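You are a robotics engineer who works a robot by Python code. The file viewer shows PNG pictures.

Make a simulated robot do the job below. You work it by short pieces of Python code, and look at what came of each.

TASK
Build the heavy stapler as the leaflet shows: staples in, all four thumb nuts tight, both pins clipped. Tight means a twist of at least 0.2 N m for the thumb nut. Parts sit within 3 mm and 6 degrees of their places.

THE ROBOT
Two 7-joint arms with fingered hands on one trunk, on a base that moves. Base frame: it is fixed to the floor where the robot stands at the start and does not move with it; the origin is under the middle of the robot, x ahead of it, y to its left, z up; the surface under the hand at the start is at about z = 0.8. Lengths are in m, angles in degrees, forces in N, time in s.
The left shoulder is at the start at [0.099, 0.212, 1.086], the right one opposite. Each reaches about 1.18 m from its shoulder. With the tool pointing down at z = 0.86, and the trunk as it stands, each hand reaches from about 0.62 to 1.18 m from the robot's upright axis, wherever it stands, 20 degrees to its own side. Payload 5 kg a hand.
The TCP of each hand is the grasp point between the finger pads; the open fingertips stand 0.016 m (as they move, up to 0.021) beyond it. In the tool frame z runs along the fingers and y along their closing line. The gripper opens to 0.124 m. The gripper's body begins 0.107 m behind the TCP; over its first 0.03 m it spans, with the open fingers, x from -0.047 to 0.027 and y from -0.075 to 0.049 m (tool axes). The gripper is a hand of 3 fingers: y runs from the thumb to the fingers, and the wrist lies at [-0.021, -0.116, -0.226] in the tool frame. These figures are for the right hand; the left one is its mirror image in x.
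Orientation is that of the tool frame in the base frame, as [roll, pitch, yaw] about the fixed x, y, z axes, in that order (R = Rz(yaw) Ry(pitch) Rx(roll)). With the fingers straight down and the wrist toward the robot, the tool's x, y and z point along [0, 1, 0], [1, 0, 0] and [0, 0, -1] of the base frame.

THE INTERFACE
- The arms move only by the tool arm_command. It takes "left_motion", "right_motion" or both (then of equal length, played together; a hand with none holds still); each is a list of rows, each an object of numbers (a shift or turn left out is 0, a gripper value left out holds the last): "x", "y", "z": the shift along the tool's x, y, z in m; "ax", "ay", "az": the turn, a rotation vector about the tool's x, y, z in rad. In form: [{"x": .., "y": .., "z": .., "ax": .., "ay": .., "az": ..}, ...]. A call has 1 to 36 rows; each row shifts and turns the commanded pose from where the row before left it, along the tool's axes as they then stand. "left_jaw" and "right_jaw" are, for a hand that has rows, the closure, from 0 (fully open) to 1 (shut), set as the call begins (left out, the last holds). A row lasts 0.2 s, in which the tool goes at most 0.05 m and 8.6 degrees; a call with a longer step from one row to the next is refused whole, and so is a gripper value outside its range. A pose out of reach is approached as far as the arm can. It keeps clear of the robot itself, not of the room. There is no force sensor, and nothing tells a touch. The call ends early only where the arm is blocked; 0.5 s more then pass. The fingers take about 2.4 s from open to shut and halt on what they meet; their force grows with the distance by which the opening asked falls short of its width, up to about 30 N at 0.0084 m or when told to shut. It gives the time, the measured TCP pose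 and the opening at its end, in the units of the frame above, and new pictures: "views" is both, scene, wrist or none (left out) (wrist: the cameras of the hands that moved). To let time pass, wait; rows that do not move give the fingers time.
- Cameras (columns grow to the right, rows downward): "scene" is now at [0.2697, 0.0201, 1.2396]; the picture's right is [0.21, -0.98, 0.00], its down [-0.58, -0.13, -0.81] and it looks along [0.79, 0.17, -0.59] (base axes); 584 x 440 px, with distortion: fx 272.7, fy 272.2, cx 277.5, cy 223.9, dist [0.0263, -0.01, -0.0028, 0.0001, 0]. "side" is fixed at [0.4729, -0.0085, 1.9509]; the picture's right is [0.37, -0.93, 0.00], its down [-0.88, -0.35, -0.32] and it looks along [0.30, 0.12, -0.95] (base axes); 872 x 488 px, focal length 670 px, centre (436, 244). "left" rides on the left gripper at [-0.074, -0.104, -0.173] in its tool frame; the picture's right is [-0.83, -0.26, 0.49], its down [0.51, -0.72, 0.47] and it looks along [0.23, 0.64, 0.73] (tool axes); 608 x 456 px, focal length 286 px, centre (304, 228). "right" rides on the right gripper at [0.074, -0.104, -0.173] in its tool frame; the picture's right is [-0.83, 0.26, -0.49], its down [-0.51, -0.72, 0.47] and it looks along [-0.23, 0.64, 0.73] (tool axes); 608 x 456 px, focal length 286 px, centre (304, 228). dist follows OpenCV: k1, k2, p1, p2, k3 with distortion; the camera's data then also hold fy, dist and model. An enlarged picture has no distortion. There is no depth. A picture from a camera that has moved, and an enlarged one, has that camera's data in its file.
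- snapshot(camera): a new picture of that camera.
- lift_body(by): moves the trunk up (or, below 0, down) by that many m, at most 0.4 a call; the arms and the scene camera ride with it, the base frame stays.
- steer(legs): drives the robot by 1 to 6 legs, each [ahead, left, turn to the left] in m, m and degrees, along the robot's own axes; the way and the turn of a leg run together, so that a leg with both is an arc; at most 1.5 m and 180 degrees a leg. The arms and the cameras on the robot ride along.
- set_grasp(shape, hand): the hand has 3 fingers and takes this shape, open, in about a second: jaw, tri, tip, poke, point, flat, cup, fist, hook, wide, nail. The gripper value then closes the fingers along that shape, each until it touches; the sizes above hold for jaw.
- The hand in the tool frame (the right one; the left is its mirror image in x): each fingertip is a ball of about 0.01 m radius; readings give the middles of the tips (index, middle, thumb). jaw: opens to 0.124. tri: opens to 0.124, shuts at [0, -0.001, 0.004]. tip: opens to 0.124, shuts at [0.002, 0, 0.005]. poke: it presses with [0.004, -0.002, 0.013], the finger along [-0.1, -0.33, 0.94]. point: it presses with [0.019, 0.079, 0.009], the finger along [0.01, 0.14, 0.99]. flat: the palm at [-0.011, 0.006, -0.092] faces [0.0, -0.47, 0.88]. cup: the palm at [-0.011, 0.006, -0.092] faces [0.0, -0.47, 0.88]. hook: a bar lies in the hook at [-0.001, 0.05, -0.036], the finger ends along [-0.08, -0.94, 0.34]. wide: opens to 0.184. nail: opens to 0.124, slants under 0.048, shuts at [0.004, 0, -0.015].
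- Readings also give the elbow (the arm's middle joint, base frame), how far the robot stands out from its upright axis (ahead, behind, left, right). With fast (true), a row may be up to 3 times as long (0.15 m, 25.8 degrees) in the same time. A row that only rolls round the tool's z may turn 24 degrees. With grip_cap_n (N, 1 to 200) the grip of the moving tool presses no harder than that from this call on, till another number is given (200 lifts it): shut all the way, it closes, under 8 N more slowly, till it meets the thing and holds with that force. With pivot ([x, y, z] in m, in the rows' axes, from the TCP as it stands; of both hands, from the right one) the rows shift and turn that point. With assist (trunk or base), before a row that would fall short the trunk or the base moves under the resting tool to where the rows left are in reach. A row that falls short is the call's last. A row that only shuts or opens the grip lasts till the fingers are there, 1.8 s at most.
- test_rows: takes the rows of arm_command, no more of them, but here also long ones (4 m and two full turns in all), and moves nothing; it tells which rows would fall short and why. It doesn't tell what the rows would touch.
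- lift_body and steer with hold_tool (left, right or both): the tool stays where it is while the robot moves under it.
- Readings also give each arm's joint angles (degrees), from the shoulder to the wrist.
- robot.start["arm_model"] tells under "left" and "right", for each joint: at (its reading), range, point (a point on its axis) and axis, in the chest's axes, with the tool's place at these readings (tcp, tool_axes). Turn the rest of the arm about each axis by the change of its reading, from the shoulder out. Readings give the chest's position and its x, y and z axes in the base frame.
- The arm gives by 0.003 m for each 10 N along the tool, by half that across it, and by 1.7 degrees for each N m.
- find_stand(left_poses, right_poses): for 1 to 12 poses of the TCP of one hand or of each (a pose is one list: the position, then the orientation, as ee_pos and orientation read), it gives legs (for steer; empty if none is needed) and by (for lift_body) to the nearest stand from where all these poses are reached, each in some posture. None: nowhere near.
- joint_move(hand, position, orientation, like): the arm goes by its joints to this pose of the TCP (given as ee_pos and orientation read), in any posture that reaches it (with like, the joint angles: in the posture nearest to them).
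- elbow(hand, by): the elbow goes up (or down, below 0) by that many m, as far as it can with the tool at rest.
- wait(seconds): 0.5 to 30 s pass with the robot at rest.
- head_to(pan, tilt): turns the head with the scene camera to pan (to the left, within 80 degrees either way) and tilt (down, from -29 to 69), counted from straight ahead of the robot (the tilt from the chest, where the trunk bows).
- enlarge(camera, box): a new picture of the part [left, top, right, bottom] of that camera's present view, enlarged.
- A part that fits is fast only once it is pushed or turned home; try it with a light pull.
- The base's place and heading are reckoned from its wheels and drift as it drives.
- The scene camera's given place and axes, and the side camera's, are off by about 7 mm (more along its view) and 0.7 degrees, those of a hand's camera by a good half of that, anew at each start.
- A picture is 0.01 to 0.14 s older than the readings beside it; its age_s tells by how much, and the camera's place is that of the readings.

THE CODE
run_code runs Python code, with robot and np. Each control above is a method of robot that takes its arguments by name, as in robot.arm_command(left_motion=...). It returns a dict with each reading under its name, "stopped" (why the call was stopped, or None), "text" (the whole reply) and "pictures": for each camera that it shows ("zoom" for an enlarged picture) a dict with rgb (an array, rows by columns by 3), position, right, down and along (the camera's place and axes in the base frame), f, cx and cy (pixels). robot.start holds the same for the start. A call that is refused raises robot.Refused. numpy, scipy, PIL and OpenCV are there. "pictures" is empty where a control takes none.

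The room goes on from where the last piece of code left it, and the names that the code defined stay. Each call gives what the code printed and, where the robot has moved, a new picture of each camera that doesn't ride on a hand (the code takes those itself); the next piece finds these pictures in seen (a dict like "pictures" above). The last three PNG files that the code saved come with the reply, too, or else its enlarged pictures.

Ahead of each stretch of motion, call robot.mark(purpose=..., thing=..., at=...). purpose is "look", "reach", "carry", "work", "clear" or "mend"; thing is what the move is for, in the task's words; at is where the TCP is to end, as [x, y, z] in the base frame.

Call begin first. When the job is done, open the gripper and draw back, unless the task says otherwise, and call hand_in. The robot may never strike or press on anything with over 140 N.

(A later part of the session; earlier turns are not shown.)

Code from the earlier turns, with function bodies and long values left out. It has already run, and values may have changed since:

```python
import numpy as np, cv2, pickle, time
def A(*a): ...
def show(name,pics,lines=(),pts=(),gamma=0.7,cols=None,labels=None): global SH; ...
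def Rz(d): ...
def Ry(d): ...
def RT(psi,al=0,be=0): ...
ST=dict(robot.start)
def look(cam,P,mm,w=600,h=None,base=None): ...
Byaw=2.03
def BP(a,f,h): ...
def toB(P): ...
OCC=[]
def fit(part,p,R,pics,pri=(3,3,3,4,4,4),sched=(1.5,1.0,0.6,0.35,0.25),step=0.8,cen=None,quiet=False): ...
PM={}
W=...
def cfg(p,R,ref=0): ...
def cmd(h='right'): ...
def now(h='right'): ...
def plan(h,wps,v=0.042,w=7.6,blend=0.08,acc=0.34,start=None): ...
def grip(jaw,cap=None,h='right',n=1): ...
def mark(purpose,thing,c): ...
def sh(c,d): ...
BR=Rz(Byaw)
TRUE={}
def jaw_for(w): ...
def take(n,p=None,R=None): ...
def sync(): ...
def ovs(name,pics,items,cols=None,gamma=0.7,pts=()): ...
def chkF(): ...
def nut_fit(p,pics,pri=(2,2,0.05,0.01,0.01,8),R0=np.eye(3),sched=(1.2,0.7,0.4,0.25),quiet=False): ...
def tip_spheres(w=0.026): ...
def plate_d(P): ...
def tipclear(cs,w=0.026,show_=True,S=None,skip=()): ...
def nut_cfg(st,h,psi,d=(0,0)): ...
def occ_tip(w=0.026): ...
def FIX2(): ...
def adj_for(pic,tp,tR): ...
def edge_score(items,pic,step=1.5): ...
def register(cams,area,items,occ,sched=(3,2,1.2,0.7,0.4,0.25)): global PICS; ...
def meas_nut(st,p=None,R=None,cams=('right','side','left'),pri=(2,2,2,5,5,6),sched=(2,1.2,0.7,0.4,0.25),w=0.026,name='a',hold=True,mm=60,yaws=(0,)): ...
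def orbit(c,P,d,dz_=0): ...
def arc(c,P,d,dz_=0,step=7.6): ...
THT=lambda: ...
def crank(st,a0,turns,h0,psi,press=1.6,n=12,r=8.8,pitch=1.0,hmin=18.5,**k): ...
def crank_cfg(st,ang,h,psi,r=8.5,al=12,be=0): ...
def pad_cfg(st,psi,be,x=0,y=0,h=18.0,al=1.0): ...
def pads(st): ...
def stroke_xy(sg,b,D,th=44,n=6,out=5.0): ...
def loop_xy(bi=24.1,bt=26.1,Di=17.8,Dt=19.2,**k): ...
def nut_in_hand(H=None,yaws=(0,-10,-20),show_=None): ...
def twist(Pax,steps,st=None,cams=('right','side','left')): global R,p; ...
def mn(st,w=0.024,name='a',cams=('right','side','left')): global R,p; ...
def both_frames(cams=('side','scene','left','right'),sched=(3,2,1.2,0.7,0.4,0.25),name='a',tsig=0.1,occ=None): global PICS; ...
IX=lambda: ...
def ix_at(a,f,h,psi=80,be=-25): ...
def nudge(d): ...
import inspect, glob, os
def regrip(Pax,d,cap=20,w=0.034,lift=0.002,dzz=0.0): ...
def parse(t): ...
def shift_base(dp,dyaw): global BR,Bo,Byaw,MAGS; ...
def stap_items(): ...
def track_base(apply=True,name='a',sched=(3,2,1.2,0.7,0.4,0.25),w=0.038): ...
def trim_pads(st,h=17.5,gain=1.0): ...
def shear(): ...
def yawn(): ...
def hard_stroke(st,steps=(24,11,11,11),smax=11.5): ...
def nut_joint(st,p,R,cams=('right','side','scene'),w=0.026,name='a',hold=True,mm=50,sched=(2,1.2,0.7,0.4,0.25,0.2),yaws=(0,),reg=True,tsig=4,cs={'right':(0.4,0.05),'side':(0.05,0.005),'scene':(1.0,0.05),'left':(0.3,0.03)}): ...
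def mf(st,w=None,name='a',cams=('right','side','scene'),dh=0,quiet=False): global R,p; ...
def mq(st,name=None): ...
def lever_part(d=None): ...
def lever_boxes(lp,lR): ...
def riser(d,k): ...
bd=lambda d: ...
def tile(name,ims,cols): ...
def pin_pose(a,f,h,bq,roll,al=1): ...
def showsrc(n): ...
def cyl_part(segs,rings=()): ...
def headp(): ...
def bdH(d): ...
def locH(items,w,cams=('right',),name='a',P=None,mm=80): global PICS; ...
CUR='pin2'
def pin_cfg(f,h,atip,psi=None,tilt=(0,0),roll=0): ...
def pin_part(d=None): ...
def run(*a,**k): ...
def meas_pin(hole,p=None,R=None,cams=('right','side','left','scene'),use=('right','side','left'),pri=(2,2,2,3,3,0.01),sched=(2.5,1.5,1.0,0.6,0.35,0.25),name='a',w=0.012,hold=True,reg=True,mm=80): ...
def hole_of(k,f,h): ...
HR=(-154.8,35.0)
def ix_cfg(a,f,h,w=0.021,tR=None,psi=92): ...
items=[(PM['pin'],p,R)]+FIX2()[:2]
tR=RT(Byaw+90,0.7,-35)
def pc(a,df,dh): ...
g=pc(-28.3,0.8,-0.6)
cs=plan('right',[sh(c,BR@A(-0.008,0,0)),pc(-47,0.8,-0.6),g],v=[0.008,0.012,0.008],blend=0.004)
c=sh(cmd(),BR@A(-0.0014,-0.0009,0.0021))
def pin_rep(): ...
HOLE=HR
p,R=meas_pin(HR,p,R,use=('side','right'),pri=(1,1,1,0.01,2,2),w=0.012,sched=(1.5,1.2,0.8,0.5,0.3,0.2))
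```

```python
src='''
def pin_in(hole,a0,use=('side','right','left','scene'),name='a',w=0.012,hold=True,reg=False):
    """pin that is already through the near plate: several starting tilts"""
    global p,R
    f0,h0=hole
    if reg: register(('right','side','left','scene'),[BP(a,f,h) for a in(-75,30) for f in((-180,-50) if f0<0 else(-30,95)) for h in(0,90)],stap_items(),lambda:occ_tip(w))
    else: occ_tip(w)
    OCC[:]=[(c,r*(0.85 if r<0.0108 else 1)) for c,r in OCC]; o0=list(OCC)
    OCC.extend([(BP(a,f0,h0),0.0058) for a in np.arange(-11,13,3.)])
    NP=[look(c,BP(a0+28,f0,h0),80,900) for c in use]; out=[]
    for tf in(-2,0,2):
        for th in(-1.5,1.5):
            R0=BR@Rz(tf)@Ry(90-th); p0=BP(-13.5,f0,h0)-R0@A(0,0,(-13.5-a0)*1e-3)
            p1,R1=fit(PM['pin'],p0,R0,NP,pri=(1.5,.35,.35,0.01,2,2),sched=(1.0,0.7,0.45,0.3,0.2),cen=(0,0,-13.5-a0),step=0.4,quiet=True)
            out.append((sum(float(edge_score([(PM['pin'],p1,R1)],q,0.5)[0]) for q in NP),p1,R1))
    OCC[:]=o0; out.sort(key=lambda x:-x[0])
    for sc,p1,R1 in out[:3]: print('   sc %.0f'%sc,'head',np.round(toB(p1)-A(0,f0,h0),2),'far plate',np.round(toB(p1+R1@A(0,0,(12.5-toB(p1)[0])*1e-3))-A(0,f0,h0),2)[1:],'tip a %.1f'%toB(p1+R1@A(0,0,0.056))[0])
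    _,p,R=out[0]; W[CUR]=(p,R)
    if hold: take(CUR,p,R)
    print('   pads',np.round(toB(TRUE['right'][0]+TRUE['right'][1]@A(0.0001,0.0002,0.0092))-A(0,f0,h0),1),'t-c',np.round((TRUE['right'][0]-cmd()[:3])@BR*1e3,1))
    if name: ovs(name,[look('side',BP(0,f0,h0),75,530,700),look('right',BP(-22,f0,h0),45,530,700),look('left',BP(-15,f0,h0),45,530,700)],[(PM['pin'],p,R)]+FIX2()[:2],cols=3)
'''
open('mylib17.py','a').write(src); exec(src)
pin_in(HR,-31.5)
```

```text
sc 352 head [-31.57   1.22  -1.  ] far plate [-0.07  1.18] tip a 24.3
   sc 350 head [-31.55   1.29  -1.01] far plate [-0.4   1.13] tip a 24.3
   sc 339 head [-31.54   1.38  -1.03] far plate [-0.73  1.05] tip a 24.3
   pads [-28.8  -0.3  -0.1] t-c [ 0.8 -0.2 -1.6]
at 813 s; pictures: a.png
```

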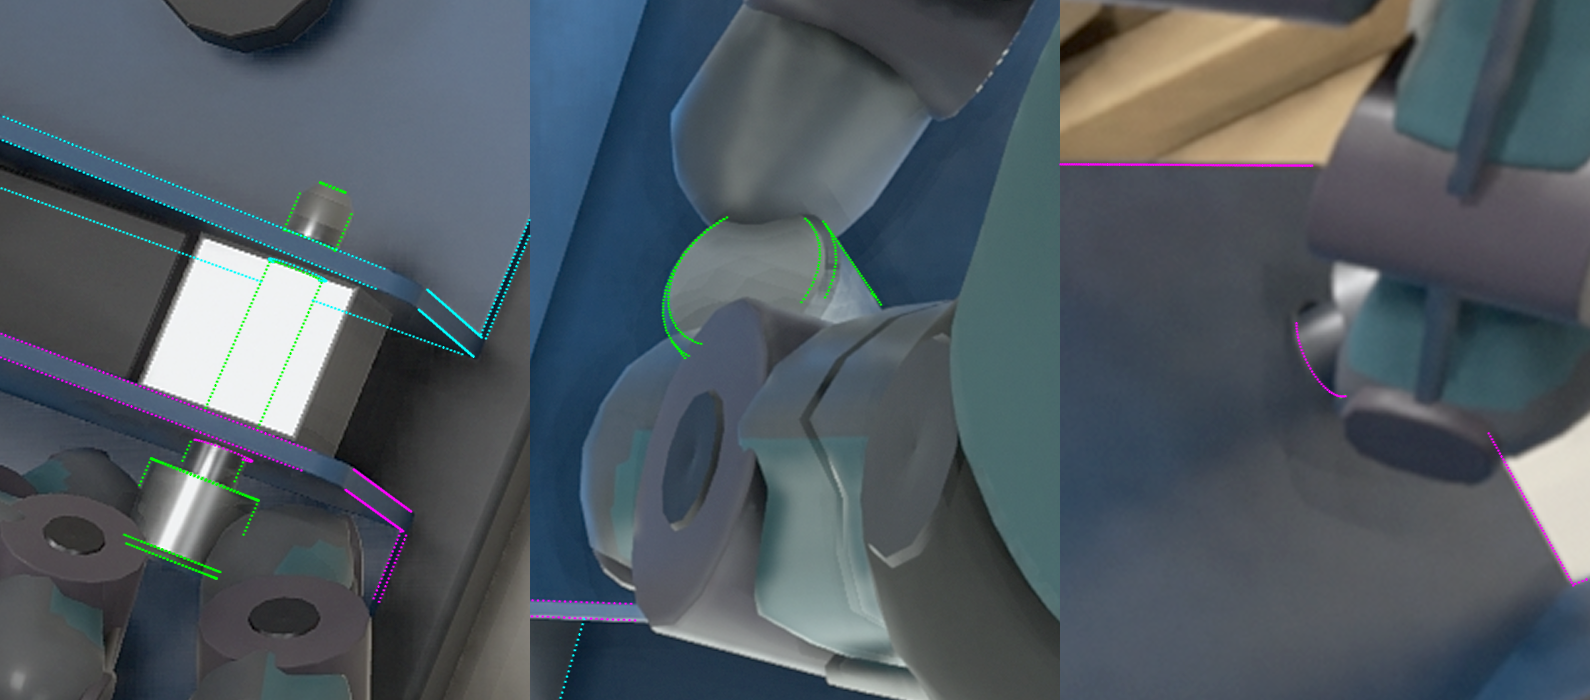

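```python
c=cmd(); t=sh(c,BR@A(0,-0.0013,0.0010)); t2=sh(t,BR@A(0.0015,0,0))
run(right=[t,t,t2,t2])
pin_in(HR,-31.0,reg=True)
```

```text
right at [0.5325 0.3051 0.8543] [ 92.2   1.1 -35.1] err mm/deg [ 3.8 -0.7 -1.6 -0.5  0.4 -0.1] w 0.0125 q [ 64  33 -72 133  23 -63 -15] elb [ 0.37 -0.25  0.95] t 814.3
   reg  right 637/1019 side 984/1764 left 609/1584 scene 642/1450
   sc 338 head [-30.71  -0.14   0.39] far plate [ 0.3  -0.34] tip a 25.3
   sc 334 head [-30.74  -0.17   0.42] far plate [ 0.36 -0.62] tip a 25.2
   sc 333 head [-30.74  -0.18   0.43] far plate [ 0.38 -0.65] tip a 25.2
   pads [-27.6  -1.3   0.8] t-c [ 0.6  0.  -1.8]
at 814 s; pictures: scene, side, a.png
```

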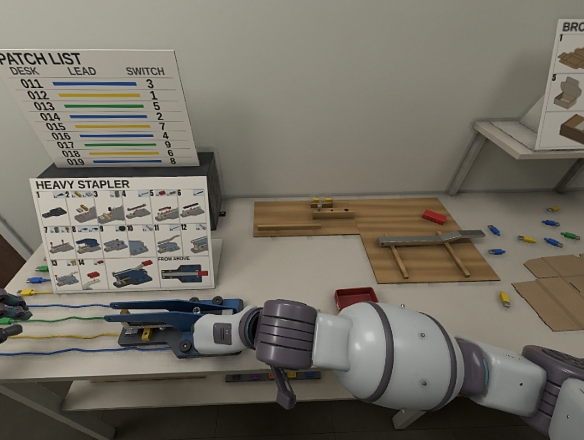

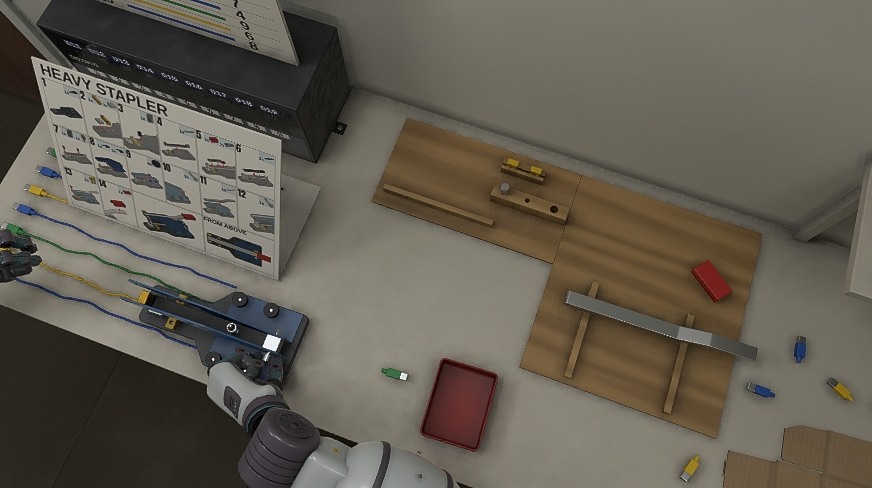

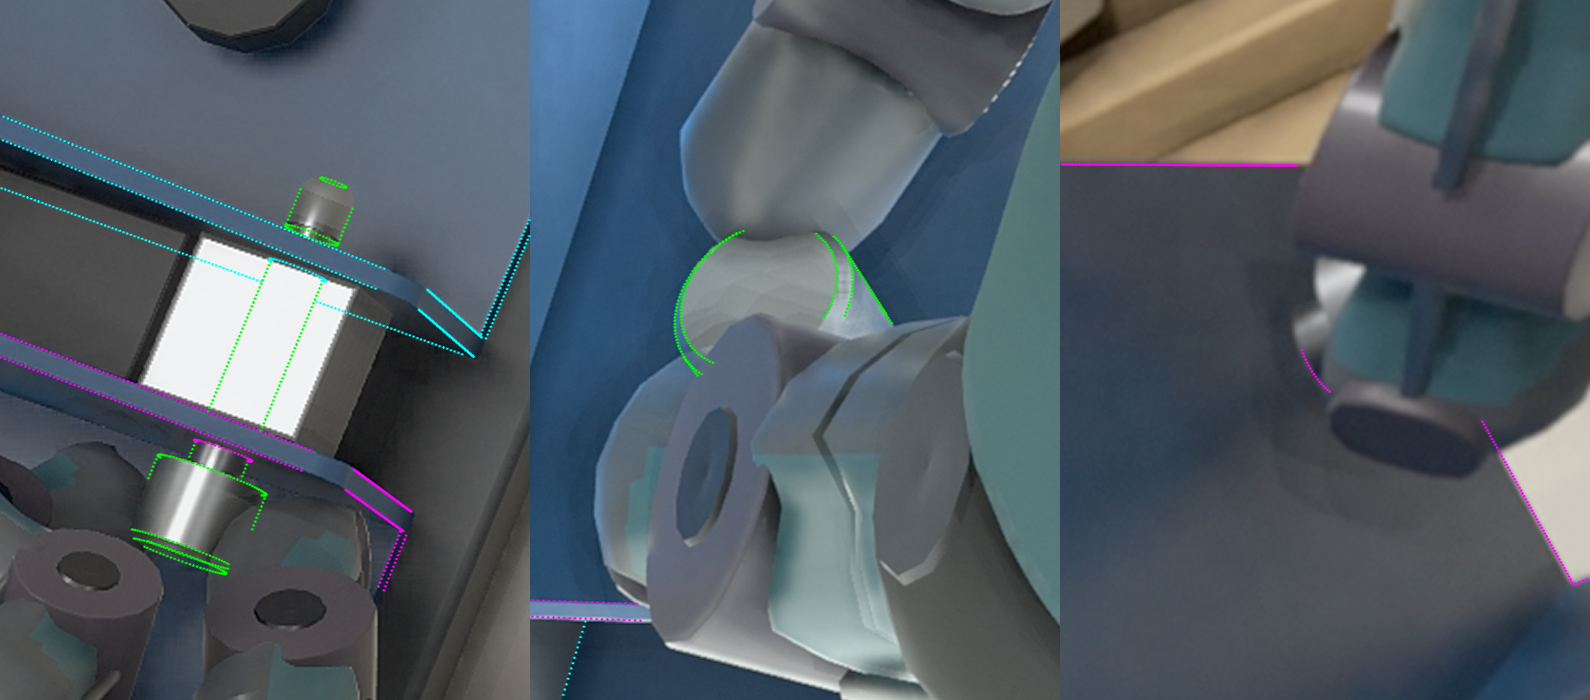

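```python
c=cmd(); t=sh(c,BR@A(0.0038,0.0001,-0.0002)); mark('work','pin',t)
run(right=[(c+t)/2,t,t])
pin_in(HR,-27.5,reg=True)
```

```text
right at [0.5345 0.3067 0.8543] [ 92.3   1.1 -35.1] err mm/deg [ 2.   0.6 -1.4 -0.4  0.4 -0.1] w 0.0126 q [ 64  33 -72 132  24 -63 -15] elb [ 0.38 -0.25  0.95] t 815.1
   reg  right 643/1032 side 969/1749 left 600/1580 scene 656/1476
   sc 186 head [-27.76   1.05  -0.08] far plate [-0.14 -0.41] tip a 28.2
   sc 179 head [-27.86   0.95  -0.06] far plate [-0.18 -0.01] tip a 28.1
   sc 176 head [-27.91   0.98  -0.04] far plate [-0.46  0.05] tip a 28.1
   pads [-26.   -1.2   1.8] t-c [-1.6  0.1 -0.5]
at 815 s; pictures: scene, side, a.png
```

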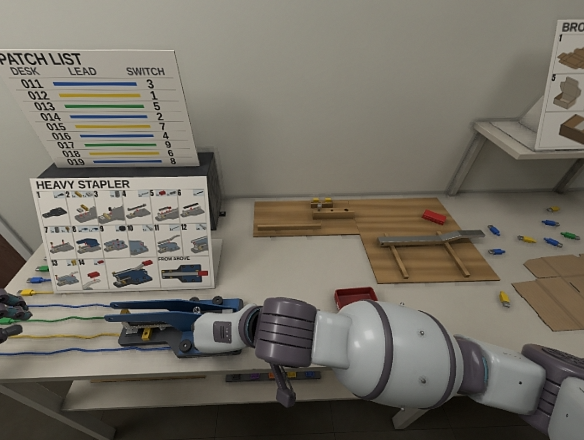

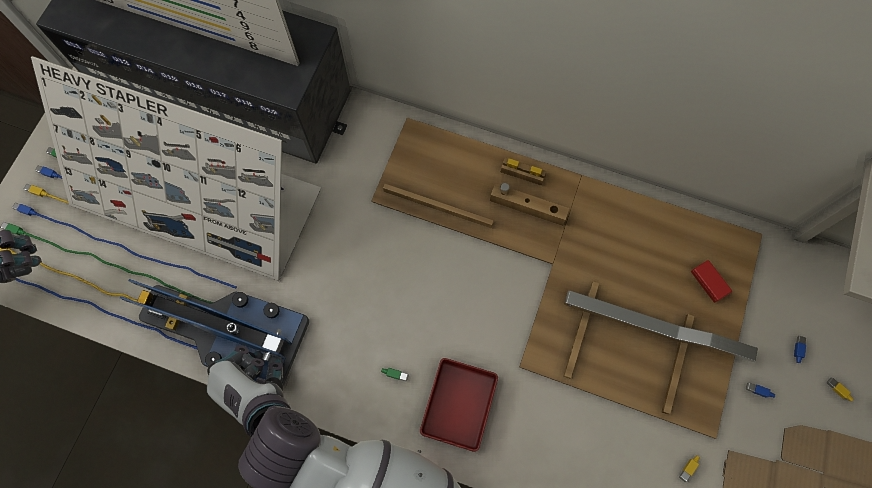

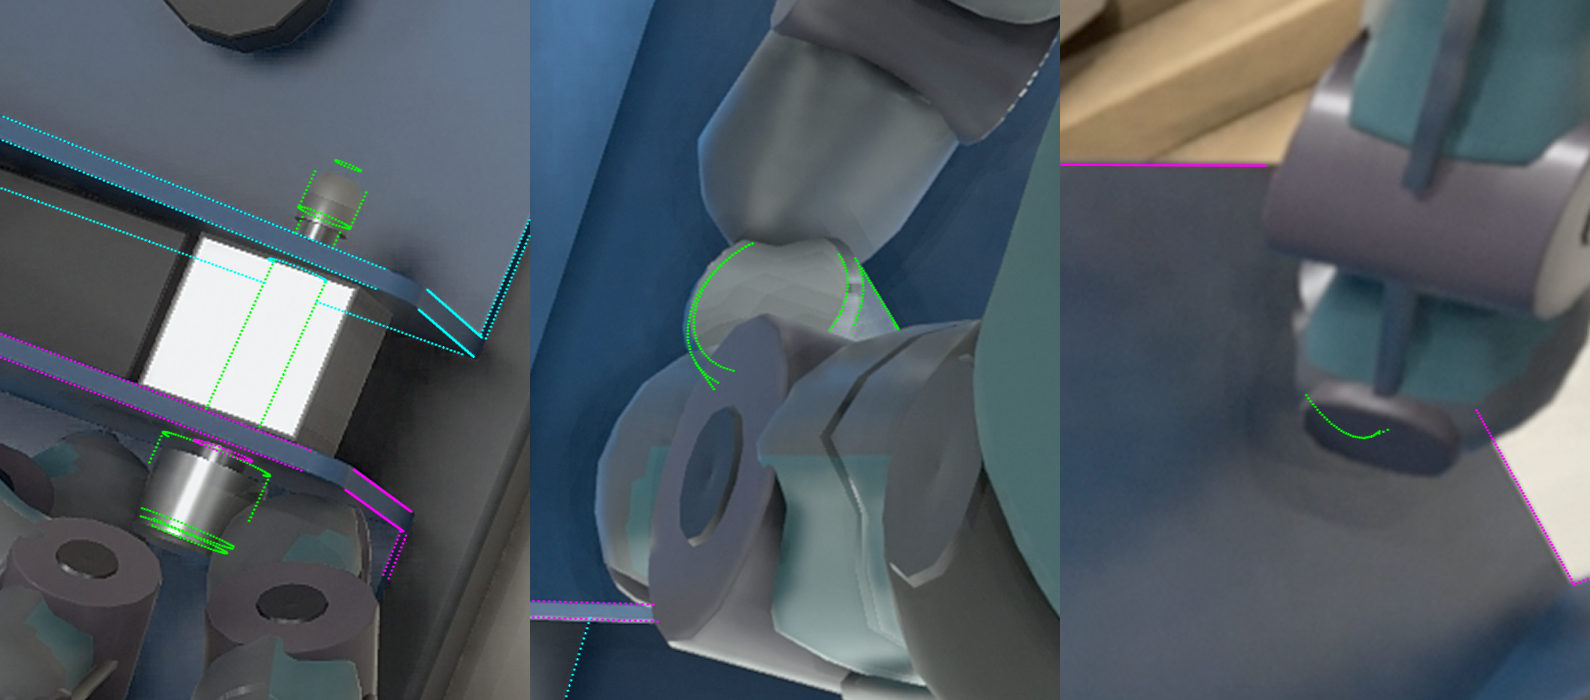

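```python
pin_in(HR,-29.3,name=None)
print(np.round(np.array(ST['right_fingertips'])*1e3,1).tolist())
items=[(PM['pin'],p,R)]+FIX2()[:2]
ovs('a',[look('side',BP(-5,*HR),90,800,900),look('left',BP(-20,HR[0]+10,30),60,800,900)],items)
ovs('b',[look('right',BP(-20,HR[0]-15,30),70,800,700),look('right',BP(-20,HR[0]+18,30),60,800,700)],items)
```

```text
sc 345 head [-29.21   0.88  -0.12] far plate [-0.92  1.72] tip a 26.7
   sc 344 head [-29.24   0.87  -0.01] far plate [-0.89  1.5 ] tip a 26.7
   sc 340 head [-29.21   0.92  -0.11] far plate [-0.95  1.71] tip a 26.7
   pads [-26.   -1.2   1.8] t-c [-1.6  0.1 -0.5]
[[2.4, 14.6, 5.6], [-11.4, -3.1, -71.6], [1.0, -15.1, 2.9]]
at 815 s; pictures: a.png, b.png
```

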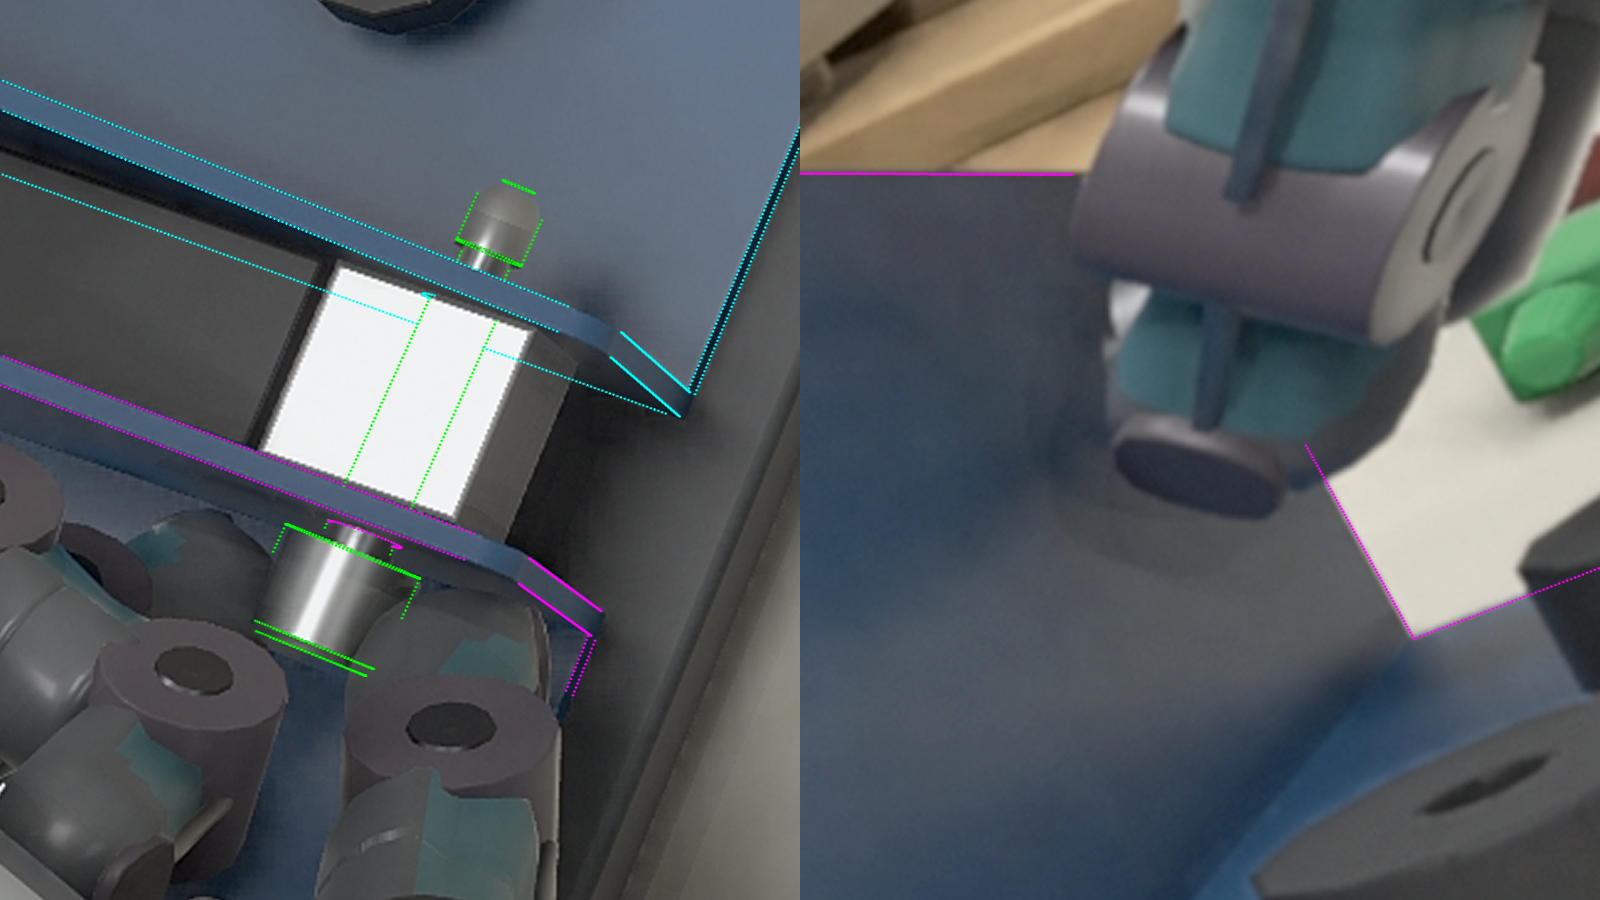

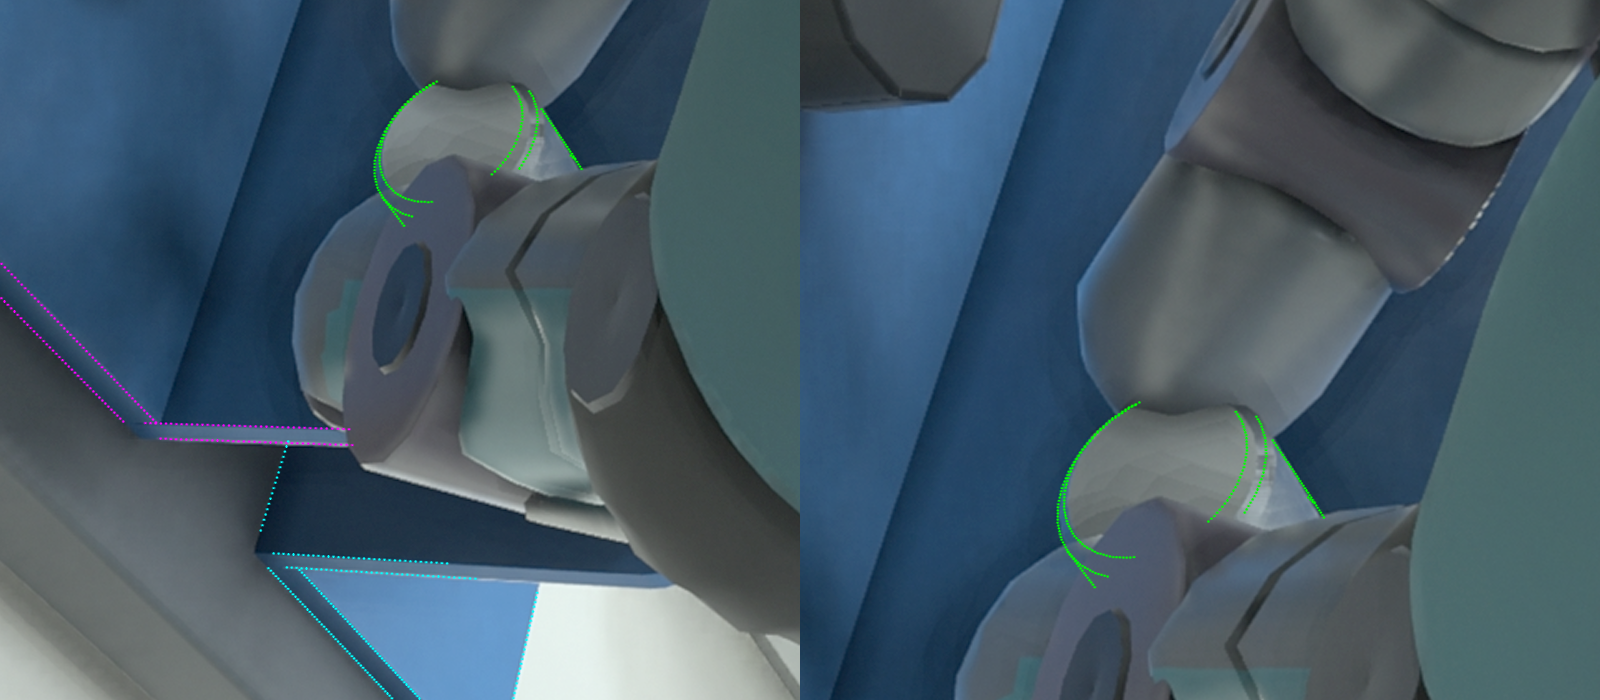

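```python
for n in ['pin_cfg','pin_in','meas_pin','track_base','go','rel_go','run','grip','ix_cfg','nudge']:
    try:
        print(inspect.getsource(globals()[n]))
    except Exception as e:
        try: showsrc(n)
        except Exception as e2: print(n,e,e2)
print(cmd(), now())
```

```text
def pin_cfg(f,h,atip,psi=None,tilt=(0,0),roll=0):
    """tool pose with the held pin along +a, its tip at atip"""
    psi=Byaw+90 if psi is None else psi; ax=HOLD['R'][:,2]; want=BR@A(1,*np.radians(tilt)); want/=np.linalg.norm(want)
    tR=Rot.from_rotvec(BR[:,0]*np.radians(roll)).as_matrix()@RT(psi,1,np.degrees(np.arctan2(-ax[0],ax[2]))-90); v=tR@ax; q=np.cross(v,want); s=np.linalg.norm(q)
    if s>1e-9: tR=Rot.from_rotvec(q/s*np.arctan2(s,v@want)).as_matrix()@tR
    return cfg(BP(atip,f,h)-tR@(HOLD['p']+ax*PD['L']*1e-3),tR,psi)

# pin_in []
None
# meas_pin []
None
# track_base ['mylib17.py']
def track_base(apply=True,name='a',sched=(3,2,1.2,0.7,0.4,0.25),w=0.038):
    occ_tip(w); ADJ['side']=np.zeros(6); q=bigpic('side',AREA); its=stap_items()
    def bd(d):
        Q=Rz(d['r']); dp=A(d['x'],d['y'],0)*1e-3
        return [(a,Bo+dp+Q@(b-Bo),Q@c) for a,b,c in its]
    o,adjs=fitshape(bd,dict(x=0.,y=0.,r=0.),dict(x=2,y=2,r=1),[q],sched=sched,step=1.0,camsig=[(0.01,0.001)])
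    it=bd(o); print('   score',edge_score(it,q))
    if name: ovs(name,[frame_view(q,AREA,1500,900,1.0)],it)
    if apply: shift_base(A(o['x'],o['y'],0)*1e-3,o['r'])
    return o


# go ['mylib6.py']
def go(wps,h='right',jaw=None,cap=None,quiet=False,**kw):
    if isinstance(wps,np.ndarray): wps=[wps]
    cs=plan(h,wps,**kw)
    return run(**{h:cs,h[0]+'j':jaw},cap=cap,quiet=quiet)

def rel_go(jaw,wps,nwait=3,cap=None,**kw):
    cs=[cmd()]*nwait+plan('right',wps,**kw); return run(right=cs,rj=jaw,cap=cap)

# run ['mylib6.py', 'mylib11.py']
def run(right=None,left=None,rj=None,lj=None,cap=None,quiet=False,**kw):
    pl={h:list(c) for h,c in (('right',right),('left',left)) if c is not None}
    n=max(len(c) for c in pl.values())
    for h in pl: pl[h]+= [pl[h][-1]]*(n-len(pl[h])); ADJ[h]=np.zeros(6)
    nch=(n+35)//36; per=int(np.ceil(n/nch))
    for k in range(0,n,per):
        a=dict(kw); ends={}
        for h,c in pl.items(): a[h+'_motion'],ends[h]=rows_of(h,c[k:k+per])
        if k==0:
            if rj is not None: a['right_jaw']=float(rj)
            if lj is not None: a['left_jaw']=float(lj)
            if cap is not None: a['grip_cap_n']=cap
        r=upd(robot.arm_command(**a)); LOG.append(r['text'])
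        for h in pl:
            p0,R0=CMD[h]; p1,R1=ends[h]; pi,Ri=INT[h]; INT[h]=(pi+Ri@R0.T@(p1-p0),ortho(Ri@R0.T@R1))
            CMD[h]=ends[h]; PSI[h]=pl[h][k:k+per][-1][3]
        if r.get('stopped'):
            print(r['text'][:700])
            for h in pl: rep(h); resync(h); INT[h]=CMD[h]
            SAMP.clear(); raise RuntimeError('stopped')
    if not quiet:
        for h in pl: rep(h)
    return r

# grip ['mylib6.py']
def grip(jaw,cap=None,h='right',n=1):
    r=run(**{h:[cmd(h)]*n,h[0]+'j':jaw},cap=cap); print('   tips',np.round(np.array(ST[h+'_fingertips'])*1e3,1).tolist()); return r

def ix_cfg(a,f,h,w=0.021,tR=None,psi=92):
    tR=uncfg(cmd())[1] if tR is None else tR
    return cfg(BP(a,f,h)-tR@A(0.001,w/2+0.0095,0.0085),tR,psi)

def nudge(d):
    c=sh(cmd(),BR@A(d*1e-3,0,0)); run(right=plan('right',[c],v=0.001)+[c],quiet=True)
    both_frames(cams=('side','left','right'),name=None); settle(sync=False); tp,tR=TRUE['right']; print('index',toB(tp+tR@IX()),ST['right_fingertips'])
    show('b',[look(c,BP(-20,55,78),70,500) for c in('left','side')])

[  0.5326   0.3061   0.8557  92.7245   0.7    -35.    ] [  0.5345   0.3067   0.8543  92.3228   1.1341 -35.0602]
at 815 s; pictures: none, as the robot has not moved
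```

```python
import glob,re
src=''
for f in sorted(glob.glob('mylib*.py'),key=lambda s:int(re.sub(r'\D','',s) or 0)): src+='\n#### '+f+'\n'+open(f).read()
print(len(src)); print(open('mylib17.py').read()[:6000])
show('a',[look('left',BP(-25,-154.8,35),70,600),look('side',BP(0,-154.8,35),110,600),look('scene',BP(-10,-154.8,35),110,600),look('right',BP(-20,-154.8,35),90,600)])
```

```text
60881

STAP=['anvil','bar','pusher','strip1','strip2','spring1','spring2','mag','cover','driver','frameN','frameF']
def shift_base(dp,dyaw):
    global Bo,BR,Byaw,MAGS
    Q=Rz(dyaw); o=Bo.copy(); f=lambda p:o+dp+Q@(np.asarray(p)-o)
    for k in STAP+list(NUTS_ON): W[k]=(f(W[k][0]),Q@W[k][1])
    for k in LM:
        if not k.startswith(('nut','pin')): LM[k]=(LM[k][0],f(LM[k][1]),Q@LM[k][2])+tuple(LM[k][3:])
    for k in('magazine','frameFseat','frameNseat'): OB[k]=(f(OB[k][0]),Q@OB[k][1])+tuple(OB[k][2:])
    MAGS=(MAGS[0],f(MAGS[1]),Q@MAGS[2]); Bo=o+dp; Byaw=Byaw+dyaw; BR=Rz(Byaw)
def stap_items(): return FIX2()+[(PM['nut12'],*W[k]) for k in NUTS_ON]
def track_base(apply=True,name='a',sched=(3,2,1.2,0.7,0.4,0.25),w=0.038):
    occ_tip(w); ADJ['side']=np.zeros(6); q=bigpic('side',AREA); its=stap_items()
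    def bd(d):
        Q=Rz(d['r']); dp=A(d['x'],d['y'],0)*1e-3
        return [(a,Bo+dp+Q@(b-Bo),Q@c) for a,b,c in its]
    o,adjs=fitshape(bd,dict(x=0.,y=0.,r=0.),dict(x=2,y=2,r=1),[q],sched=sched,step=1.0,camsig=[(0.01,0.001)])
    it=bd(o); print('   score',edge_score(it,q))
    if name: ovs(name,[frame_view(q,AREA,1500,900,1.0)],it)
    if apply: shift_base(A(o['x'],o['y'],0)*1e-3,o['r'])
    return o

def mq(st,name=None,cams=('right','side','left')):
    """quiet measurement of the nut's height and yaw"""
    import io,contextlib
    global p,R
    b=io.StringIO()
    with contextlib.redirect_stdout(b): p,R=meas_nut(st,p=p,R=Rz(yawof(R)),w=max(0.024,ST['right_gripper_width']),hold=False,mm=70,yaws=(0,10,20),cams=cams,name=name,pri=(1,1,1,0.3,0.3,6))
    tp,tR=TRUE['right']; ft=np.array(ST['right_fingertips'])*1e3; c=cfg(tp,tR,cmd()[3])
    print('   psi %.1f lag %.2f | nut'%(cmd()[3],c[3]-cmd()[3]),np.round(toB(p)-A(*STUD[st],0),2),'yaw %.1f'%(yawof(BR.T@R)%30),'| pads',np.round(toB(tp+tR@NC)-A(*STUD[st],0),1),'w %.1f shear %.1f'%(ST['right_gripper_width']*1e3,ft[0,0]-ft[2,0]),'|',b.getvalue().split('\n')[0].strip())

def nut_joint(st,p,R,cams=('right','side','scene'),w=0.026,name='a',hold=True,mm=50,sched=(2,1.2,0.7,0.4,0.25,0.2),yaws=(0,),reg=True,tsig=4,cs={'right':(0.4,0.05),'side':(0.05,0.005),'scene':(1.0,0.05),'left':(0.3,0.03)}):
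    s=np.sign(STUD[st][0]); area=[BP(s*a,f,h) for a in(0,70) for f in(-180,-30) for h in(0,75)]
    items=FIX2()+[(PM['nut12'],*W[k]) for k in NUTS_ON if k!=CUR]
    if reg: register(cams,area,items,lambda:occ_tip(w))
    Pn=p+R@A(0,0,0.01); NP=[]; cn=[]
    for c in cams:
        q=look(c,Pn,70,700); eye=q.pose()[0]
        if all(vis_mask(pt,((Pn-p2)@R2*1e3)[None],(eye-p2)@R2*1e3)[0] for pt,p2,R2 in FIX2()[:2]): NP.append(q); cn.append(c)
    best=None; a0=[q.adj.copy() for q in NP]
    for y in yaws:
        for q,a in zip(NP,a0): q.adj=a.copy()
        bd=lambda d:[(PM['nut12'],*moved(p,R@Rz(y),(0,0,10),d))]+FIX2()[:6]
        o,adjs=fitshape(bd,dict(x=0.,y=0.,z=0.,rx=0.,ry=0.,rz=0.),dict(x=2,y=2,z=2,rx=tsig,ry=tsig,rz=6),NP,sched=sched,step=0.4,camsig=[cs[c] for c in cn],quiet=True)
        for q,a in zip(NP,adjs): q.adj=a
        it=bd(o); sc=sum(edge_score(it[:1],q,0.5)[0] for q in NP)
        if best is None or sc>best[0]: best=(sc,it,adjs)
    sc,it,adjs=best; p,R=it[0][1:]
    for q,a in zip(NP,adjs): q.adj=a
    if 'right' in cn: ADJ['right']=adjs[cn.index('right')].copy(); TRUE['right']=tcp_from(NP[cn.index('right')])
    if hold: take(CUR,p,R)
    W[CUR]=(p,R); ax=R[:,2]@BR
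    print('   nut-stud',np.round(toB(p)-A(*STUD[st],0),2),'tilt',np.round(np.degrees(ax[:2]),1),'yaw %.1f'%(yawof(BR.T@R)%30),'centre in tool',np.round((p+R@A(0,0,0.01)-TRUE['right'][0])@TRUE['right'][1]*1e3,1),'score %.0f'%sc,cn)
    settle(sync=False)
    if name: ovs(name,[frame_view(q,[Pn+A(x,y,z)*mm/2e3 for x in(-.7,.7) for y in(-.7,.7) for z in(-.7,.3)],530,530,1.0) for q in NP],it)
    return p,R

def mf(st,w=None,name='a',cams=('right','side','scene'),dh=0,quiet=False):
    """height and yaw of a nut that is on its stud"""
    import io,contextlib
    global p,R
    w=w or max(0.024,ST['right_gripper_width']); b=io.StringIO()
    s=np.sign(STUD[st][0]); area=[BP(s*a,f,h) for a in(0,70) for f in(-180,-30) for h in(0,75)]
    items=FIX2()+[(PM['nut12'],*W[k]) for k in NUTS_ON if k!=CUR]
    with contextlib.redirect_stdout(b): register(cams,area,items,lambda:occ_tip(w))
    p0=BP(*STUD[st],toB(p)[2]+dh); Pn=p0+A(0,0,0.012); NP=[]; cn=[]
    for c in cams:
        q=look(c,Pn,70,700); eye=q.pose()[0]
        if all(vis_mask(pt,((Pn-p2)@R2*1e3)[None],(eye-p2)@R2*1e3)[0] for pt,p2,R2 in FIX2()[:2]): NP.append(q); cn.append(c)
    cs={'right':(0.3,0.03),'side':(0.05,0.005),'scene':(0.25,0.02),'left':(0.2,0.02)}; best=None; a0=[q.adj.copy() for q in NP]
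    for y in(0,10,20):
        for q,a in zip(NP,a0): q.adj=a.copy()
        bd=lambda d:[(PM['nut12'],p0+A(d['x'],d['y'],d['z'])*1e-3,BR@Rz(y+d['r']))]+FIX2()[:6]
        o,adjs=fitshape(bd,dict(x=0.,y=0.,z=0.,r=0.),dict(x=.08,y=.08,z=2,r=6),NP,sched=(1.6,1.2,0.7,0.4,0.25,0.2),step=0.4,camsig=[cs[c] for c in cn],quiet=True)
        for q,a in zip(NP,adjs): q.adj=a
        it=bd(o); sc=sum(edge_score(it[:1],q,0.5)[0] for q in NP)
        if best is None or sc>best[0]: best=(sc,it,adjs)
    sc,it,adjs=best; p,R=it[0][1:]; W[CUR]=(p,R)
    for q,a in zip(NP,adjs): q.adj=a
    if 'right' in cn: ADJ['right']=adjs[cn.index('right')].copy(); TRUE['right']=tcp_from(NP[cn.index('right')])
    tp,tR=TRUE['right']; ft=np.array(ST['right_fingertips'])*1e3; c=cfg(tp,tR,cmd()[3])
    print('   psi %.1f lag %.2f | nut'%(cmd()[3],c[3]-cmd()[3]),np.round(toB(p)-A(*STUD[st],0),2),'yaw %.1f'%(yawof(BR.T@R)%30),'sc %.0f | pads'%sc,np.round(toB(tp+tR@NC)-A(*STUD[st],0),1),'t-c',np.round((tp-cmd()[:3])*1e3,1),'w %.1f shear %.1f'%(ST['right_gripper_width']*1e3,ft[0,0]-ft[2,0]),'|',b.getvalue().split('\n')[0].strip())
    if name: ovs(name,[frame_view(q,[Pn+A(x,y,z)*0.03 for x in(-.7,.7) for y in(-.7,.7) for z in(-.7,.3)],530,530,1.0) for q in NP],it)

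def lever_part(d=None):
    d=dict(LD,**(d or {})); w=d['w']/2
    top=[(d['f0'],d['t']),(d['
at 815 s; pictures: none, as the robot has not moved
```

View a.png

```text
The path a.png is not an absolute path, it should start with `/`. Maybe you meant /a.png?
```

View /workdir/runs/start0/a.png

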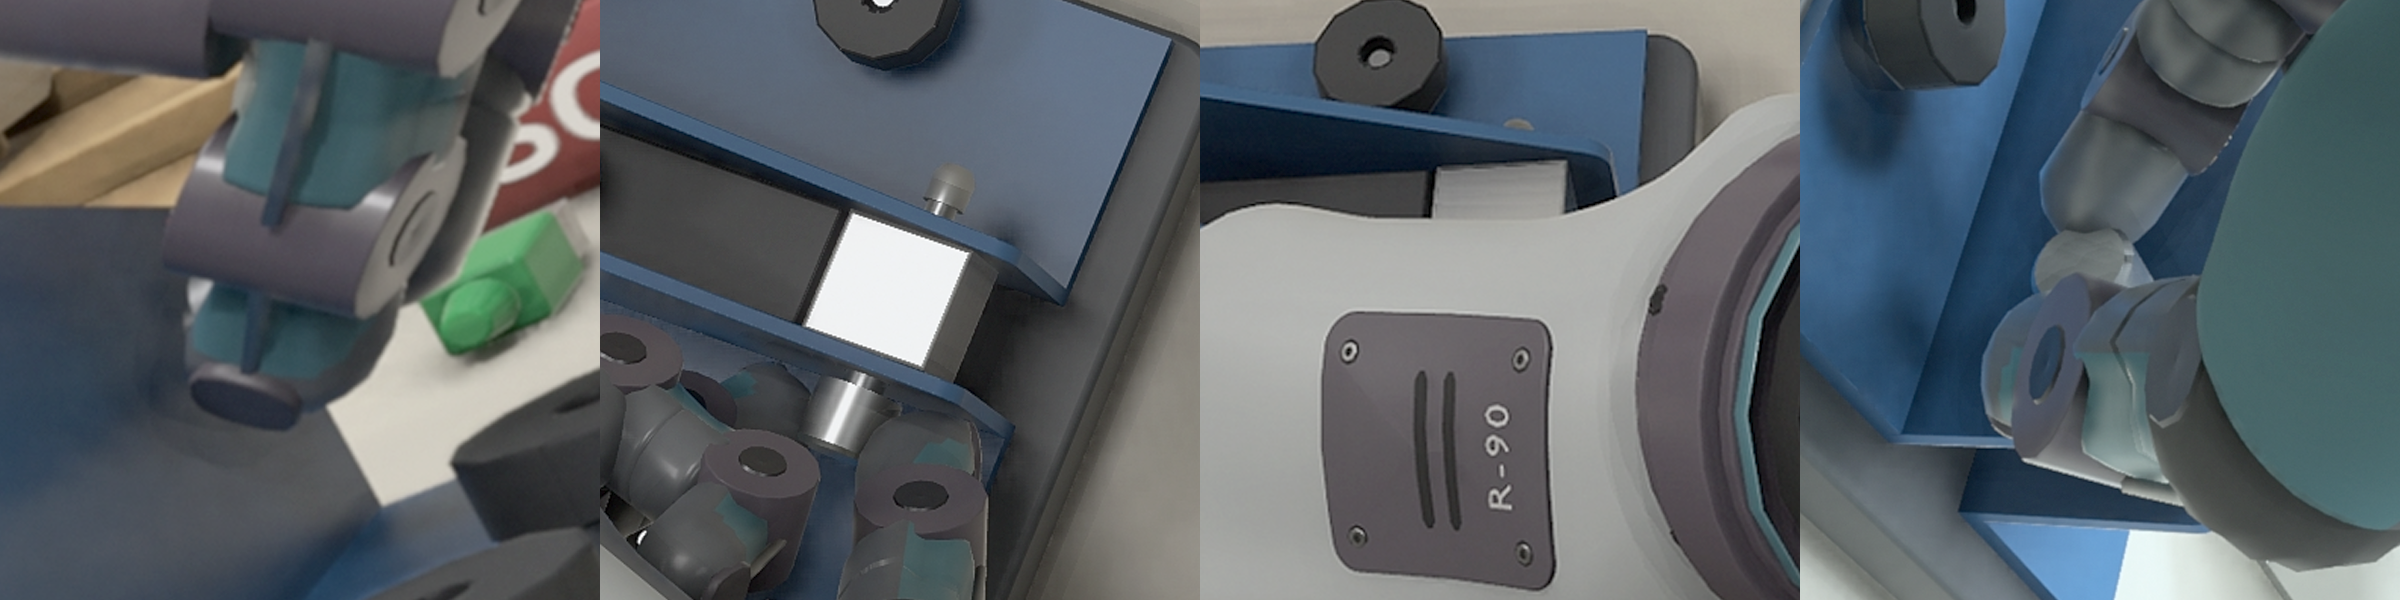

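```python
c=sh(cmd(),BR@A(0.002,0,0)); mark('work','rear pin',c)
run(right=plan('right',[c],v=0.002)+[c])
r=pin_in(HR,-28.2,reg=True); print(r)
print(ST['right_fingertips'],ST['right_gripper_width'])
show('b',[look('side',BP(0,-154.8,35),80,800),look('right',BP(-20,-154.8,35),70,800)])
```

```text
right at [0.5341 0.3059 0.8542] [ 92.3   1.2 -34.8] err mm/deg [-0.4 -0.2 -1.5 -0.5  0.5  0.2] w 0.0127 q [ 64  33 -72 132  24 -63 -15] elb [ 0.38 -0.25  0.95] t 815.8
   reg  right 664/1046 side 955/1736 left 572/1577 scene 658/1471
   sc 336 head [-28.92   0.94  -0.27] far plate [-0.8   1.05] tip a 27.0
   sc 326 head [-28.91   0.92  -0.27] far plate [-0.78  1.06] tip a 27.0
   sc 324 head [-28.89   0.91  -0.34] far plate [-0.81  1.25] tip a 27.0
   pads [-25.4  -1.4   1.4] t-c [-3.  -0.1 -0.9]
None
[[0.0024, 0.0146, 0.0056], [-0.0114, -0.0031, -0.0716], [0.002, -0.015, 0.0028]] 0.0127
at 816 s; pictures: scene, side, a.png, b.png
```

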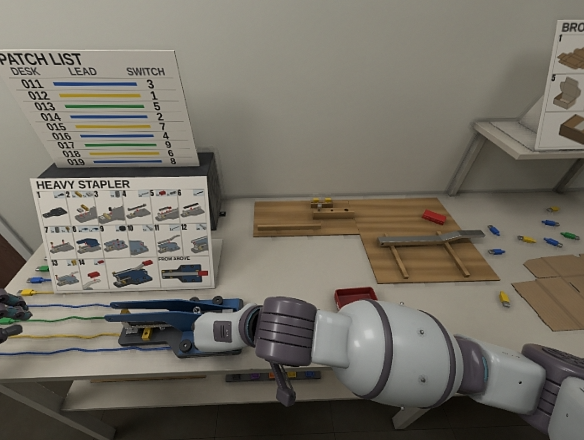

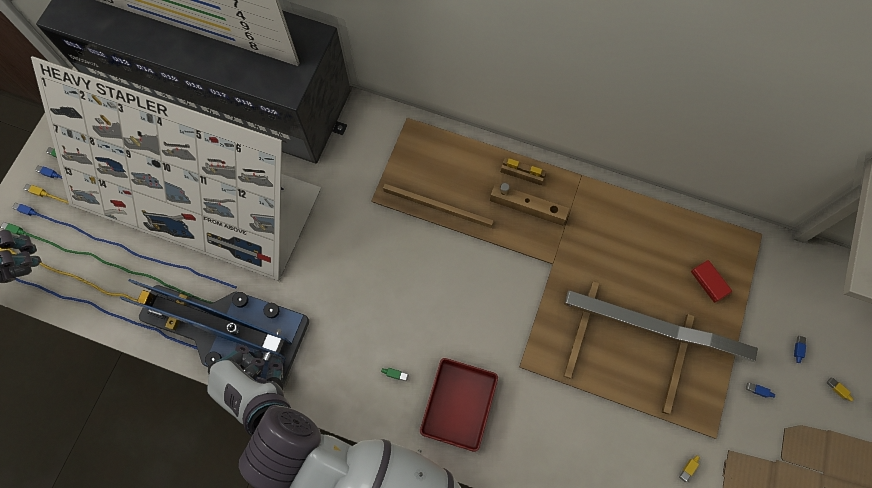

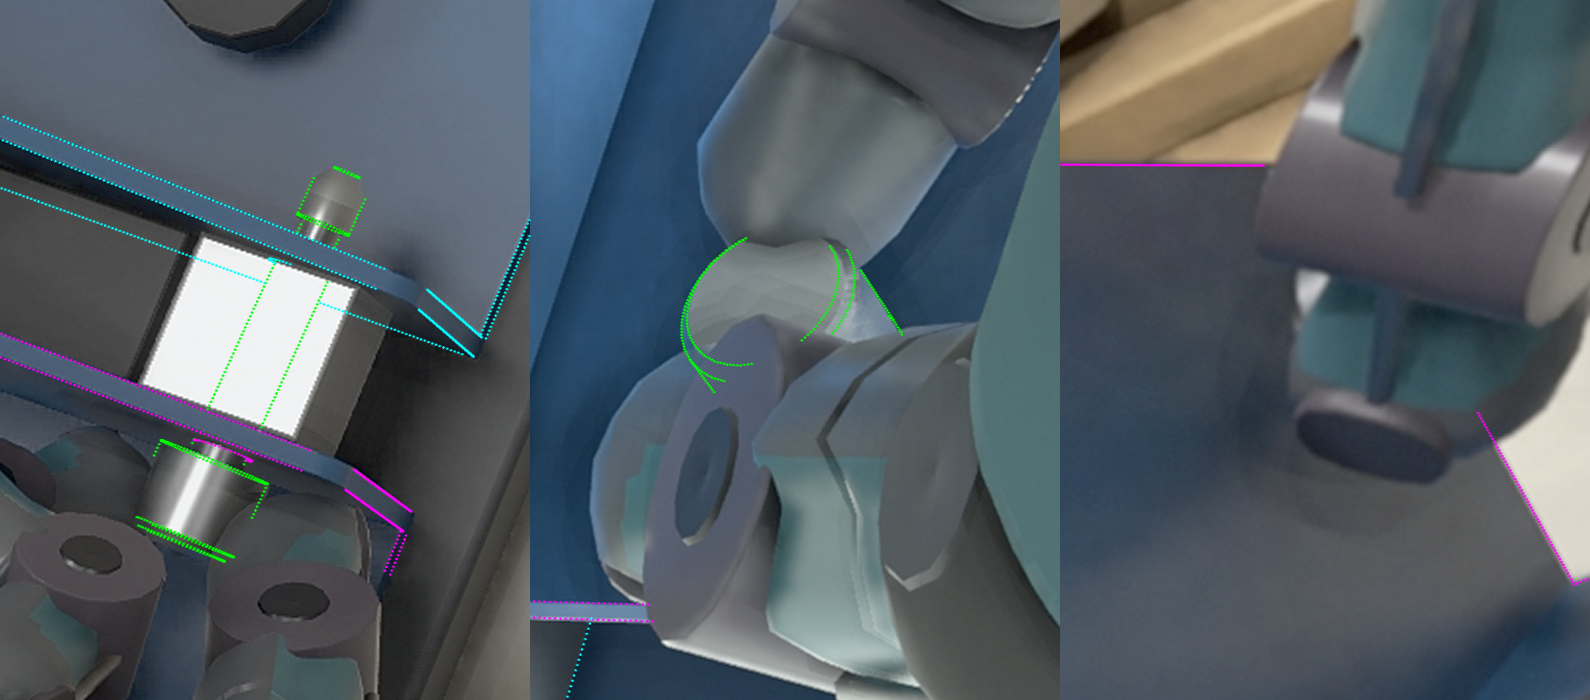

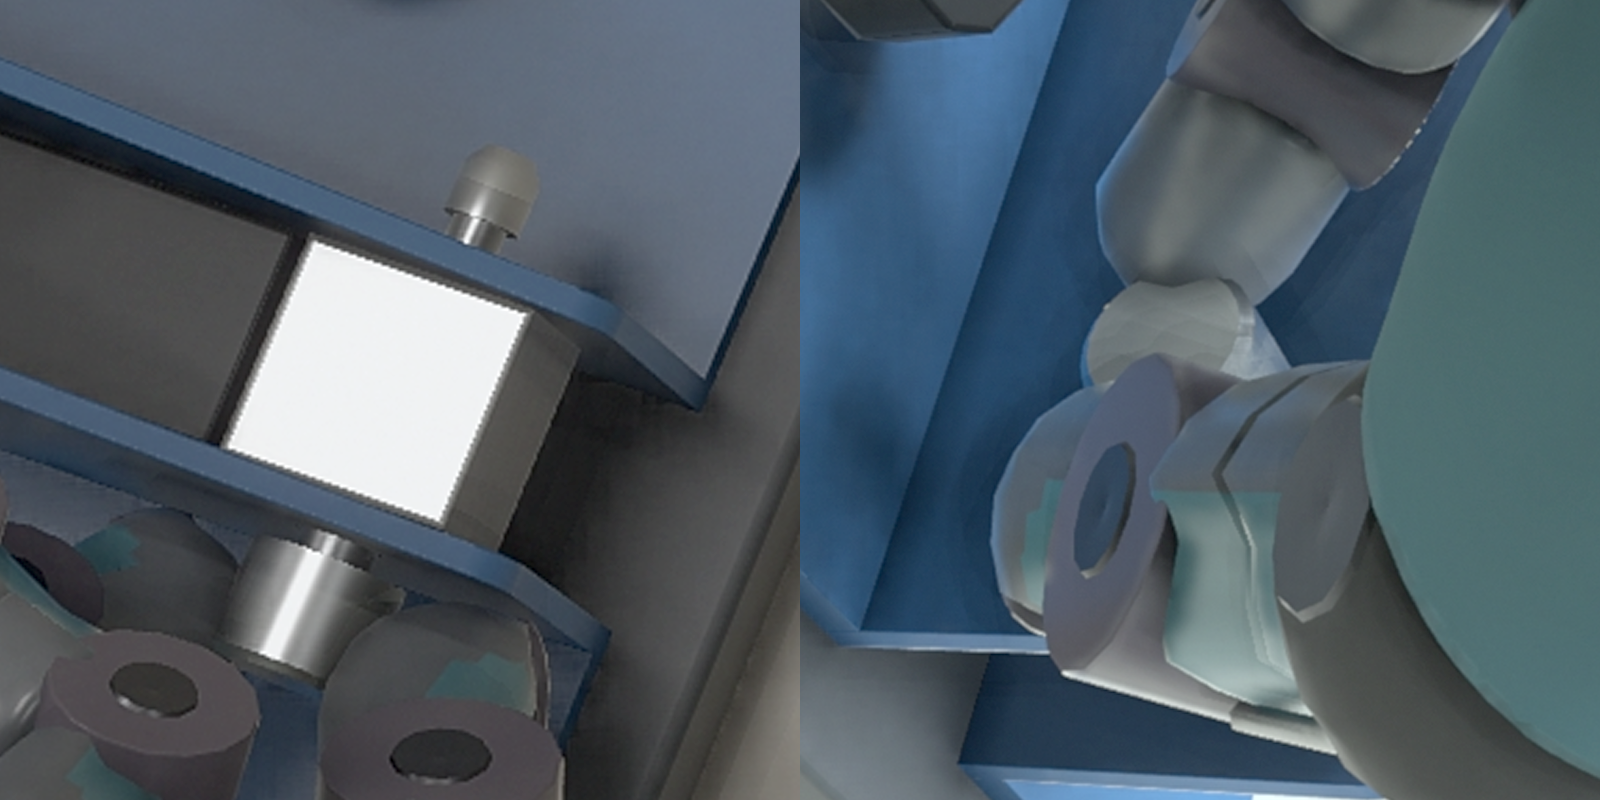

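```python
mark('clear','rear pin',cmd())
print('before',now())
grip(jaw_for(0.024),n=2)
print('after',now())
r=pin_in(HR,-28.9,reg=True)
show('b',[look('side',BP(0,-154.8,35),80,800),look('right',BP(-20,-154.8,35),70,800)])
```

```text
before [  0.5341   0.3059   0.8542  92.273    1.2213 -34.7617]
right at [0.5361 0.3046 0.8529] [ 92.6   1.1 -34.9] err mm/deg [ 1.6 -1.6 -2.8 -0.2  0.4  0.1] w 0.0263 q [ 64  33 -72 132  24 -63 -15] elb [ 0.38 -0.25  0.95] t 817.5
   tips [[2.4, 20.1, 3.0], [-11.4, -3.1, -71.6], [1.8, -21.4, 2.7]]
after [  0.5361   0.3046   0.8529  92.561    1.0544 -34.8582]
   reg  right 637/1037 side 948/1736 left 584/1577 scene 646/1472
   sc 395 head [-28.06  -0.76  -0.67] far plate [ 0.15 -0.78] tip a 27.9
   sc 387 head [-28.    -0.71  -0.72] far plate [ 0.28 -0.41] tip a 28.0
   sc 383 head [-28.06  -0.76  -0.67] far plate [ 0.34 -0.78] tip a 27.9
   pads [-24.2  -2.5  -0.2] t-c [-1.8 -1.3 -2.5]
at 818 s; pictures: scene, side, a.png, b.png
```

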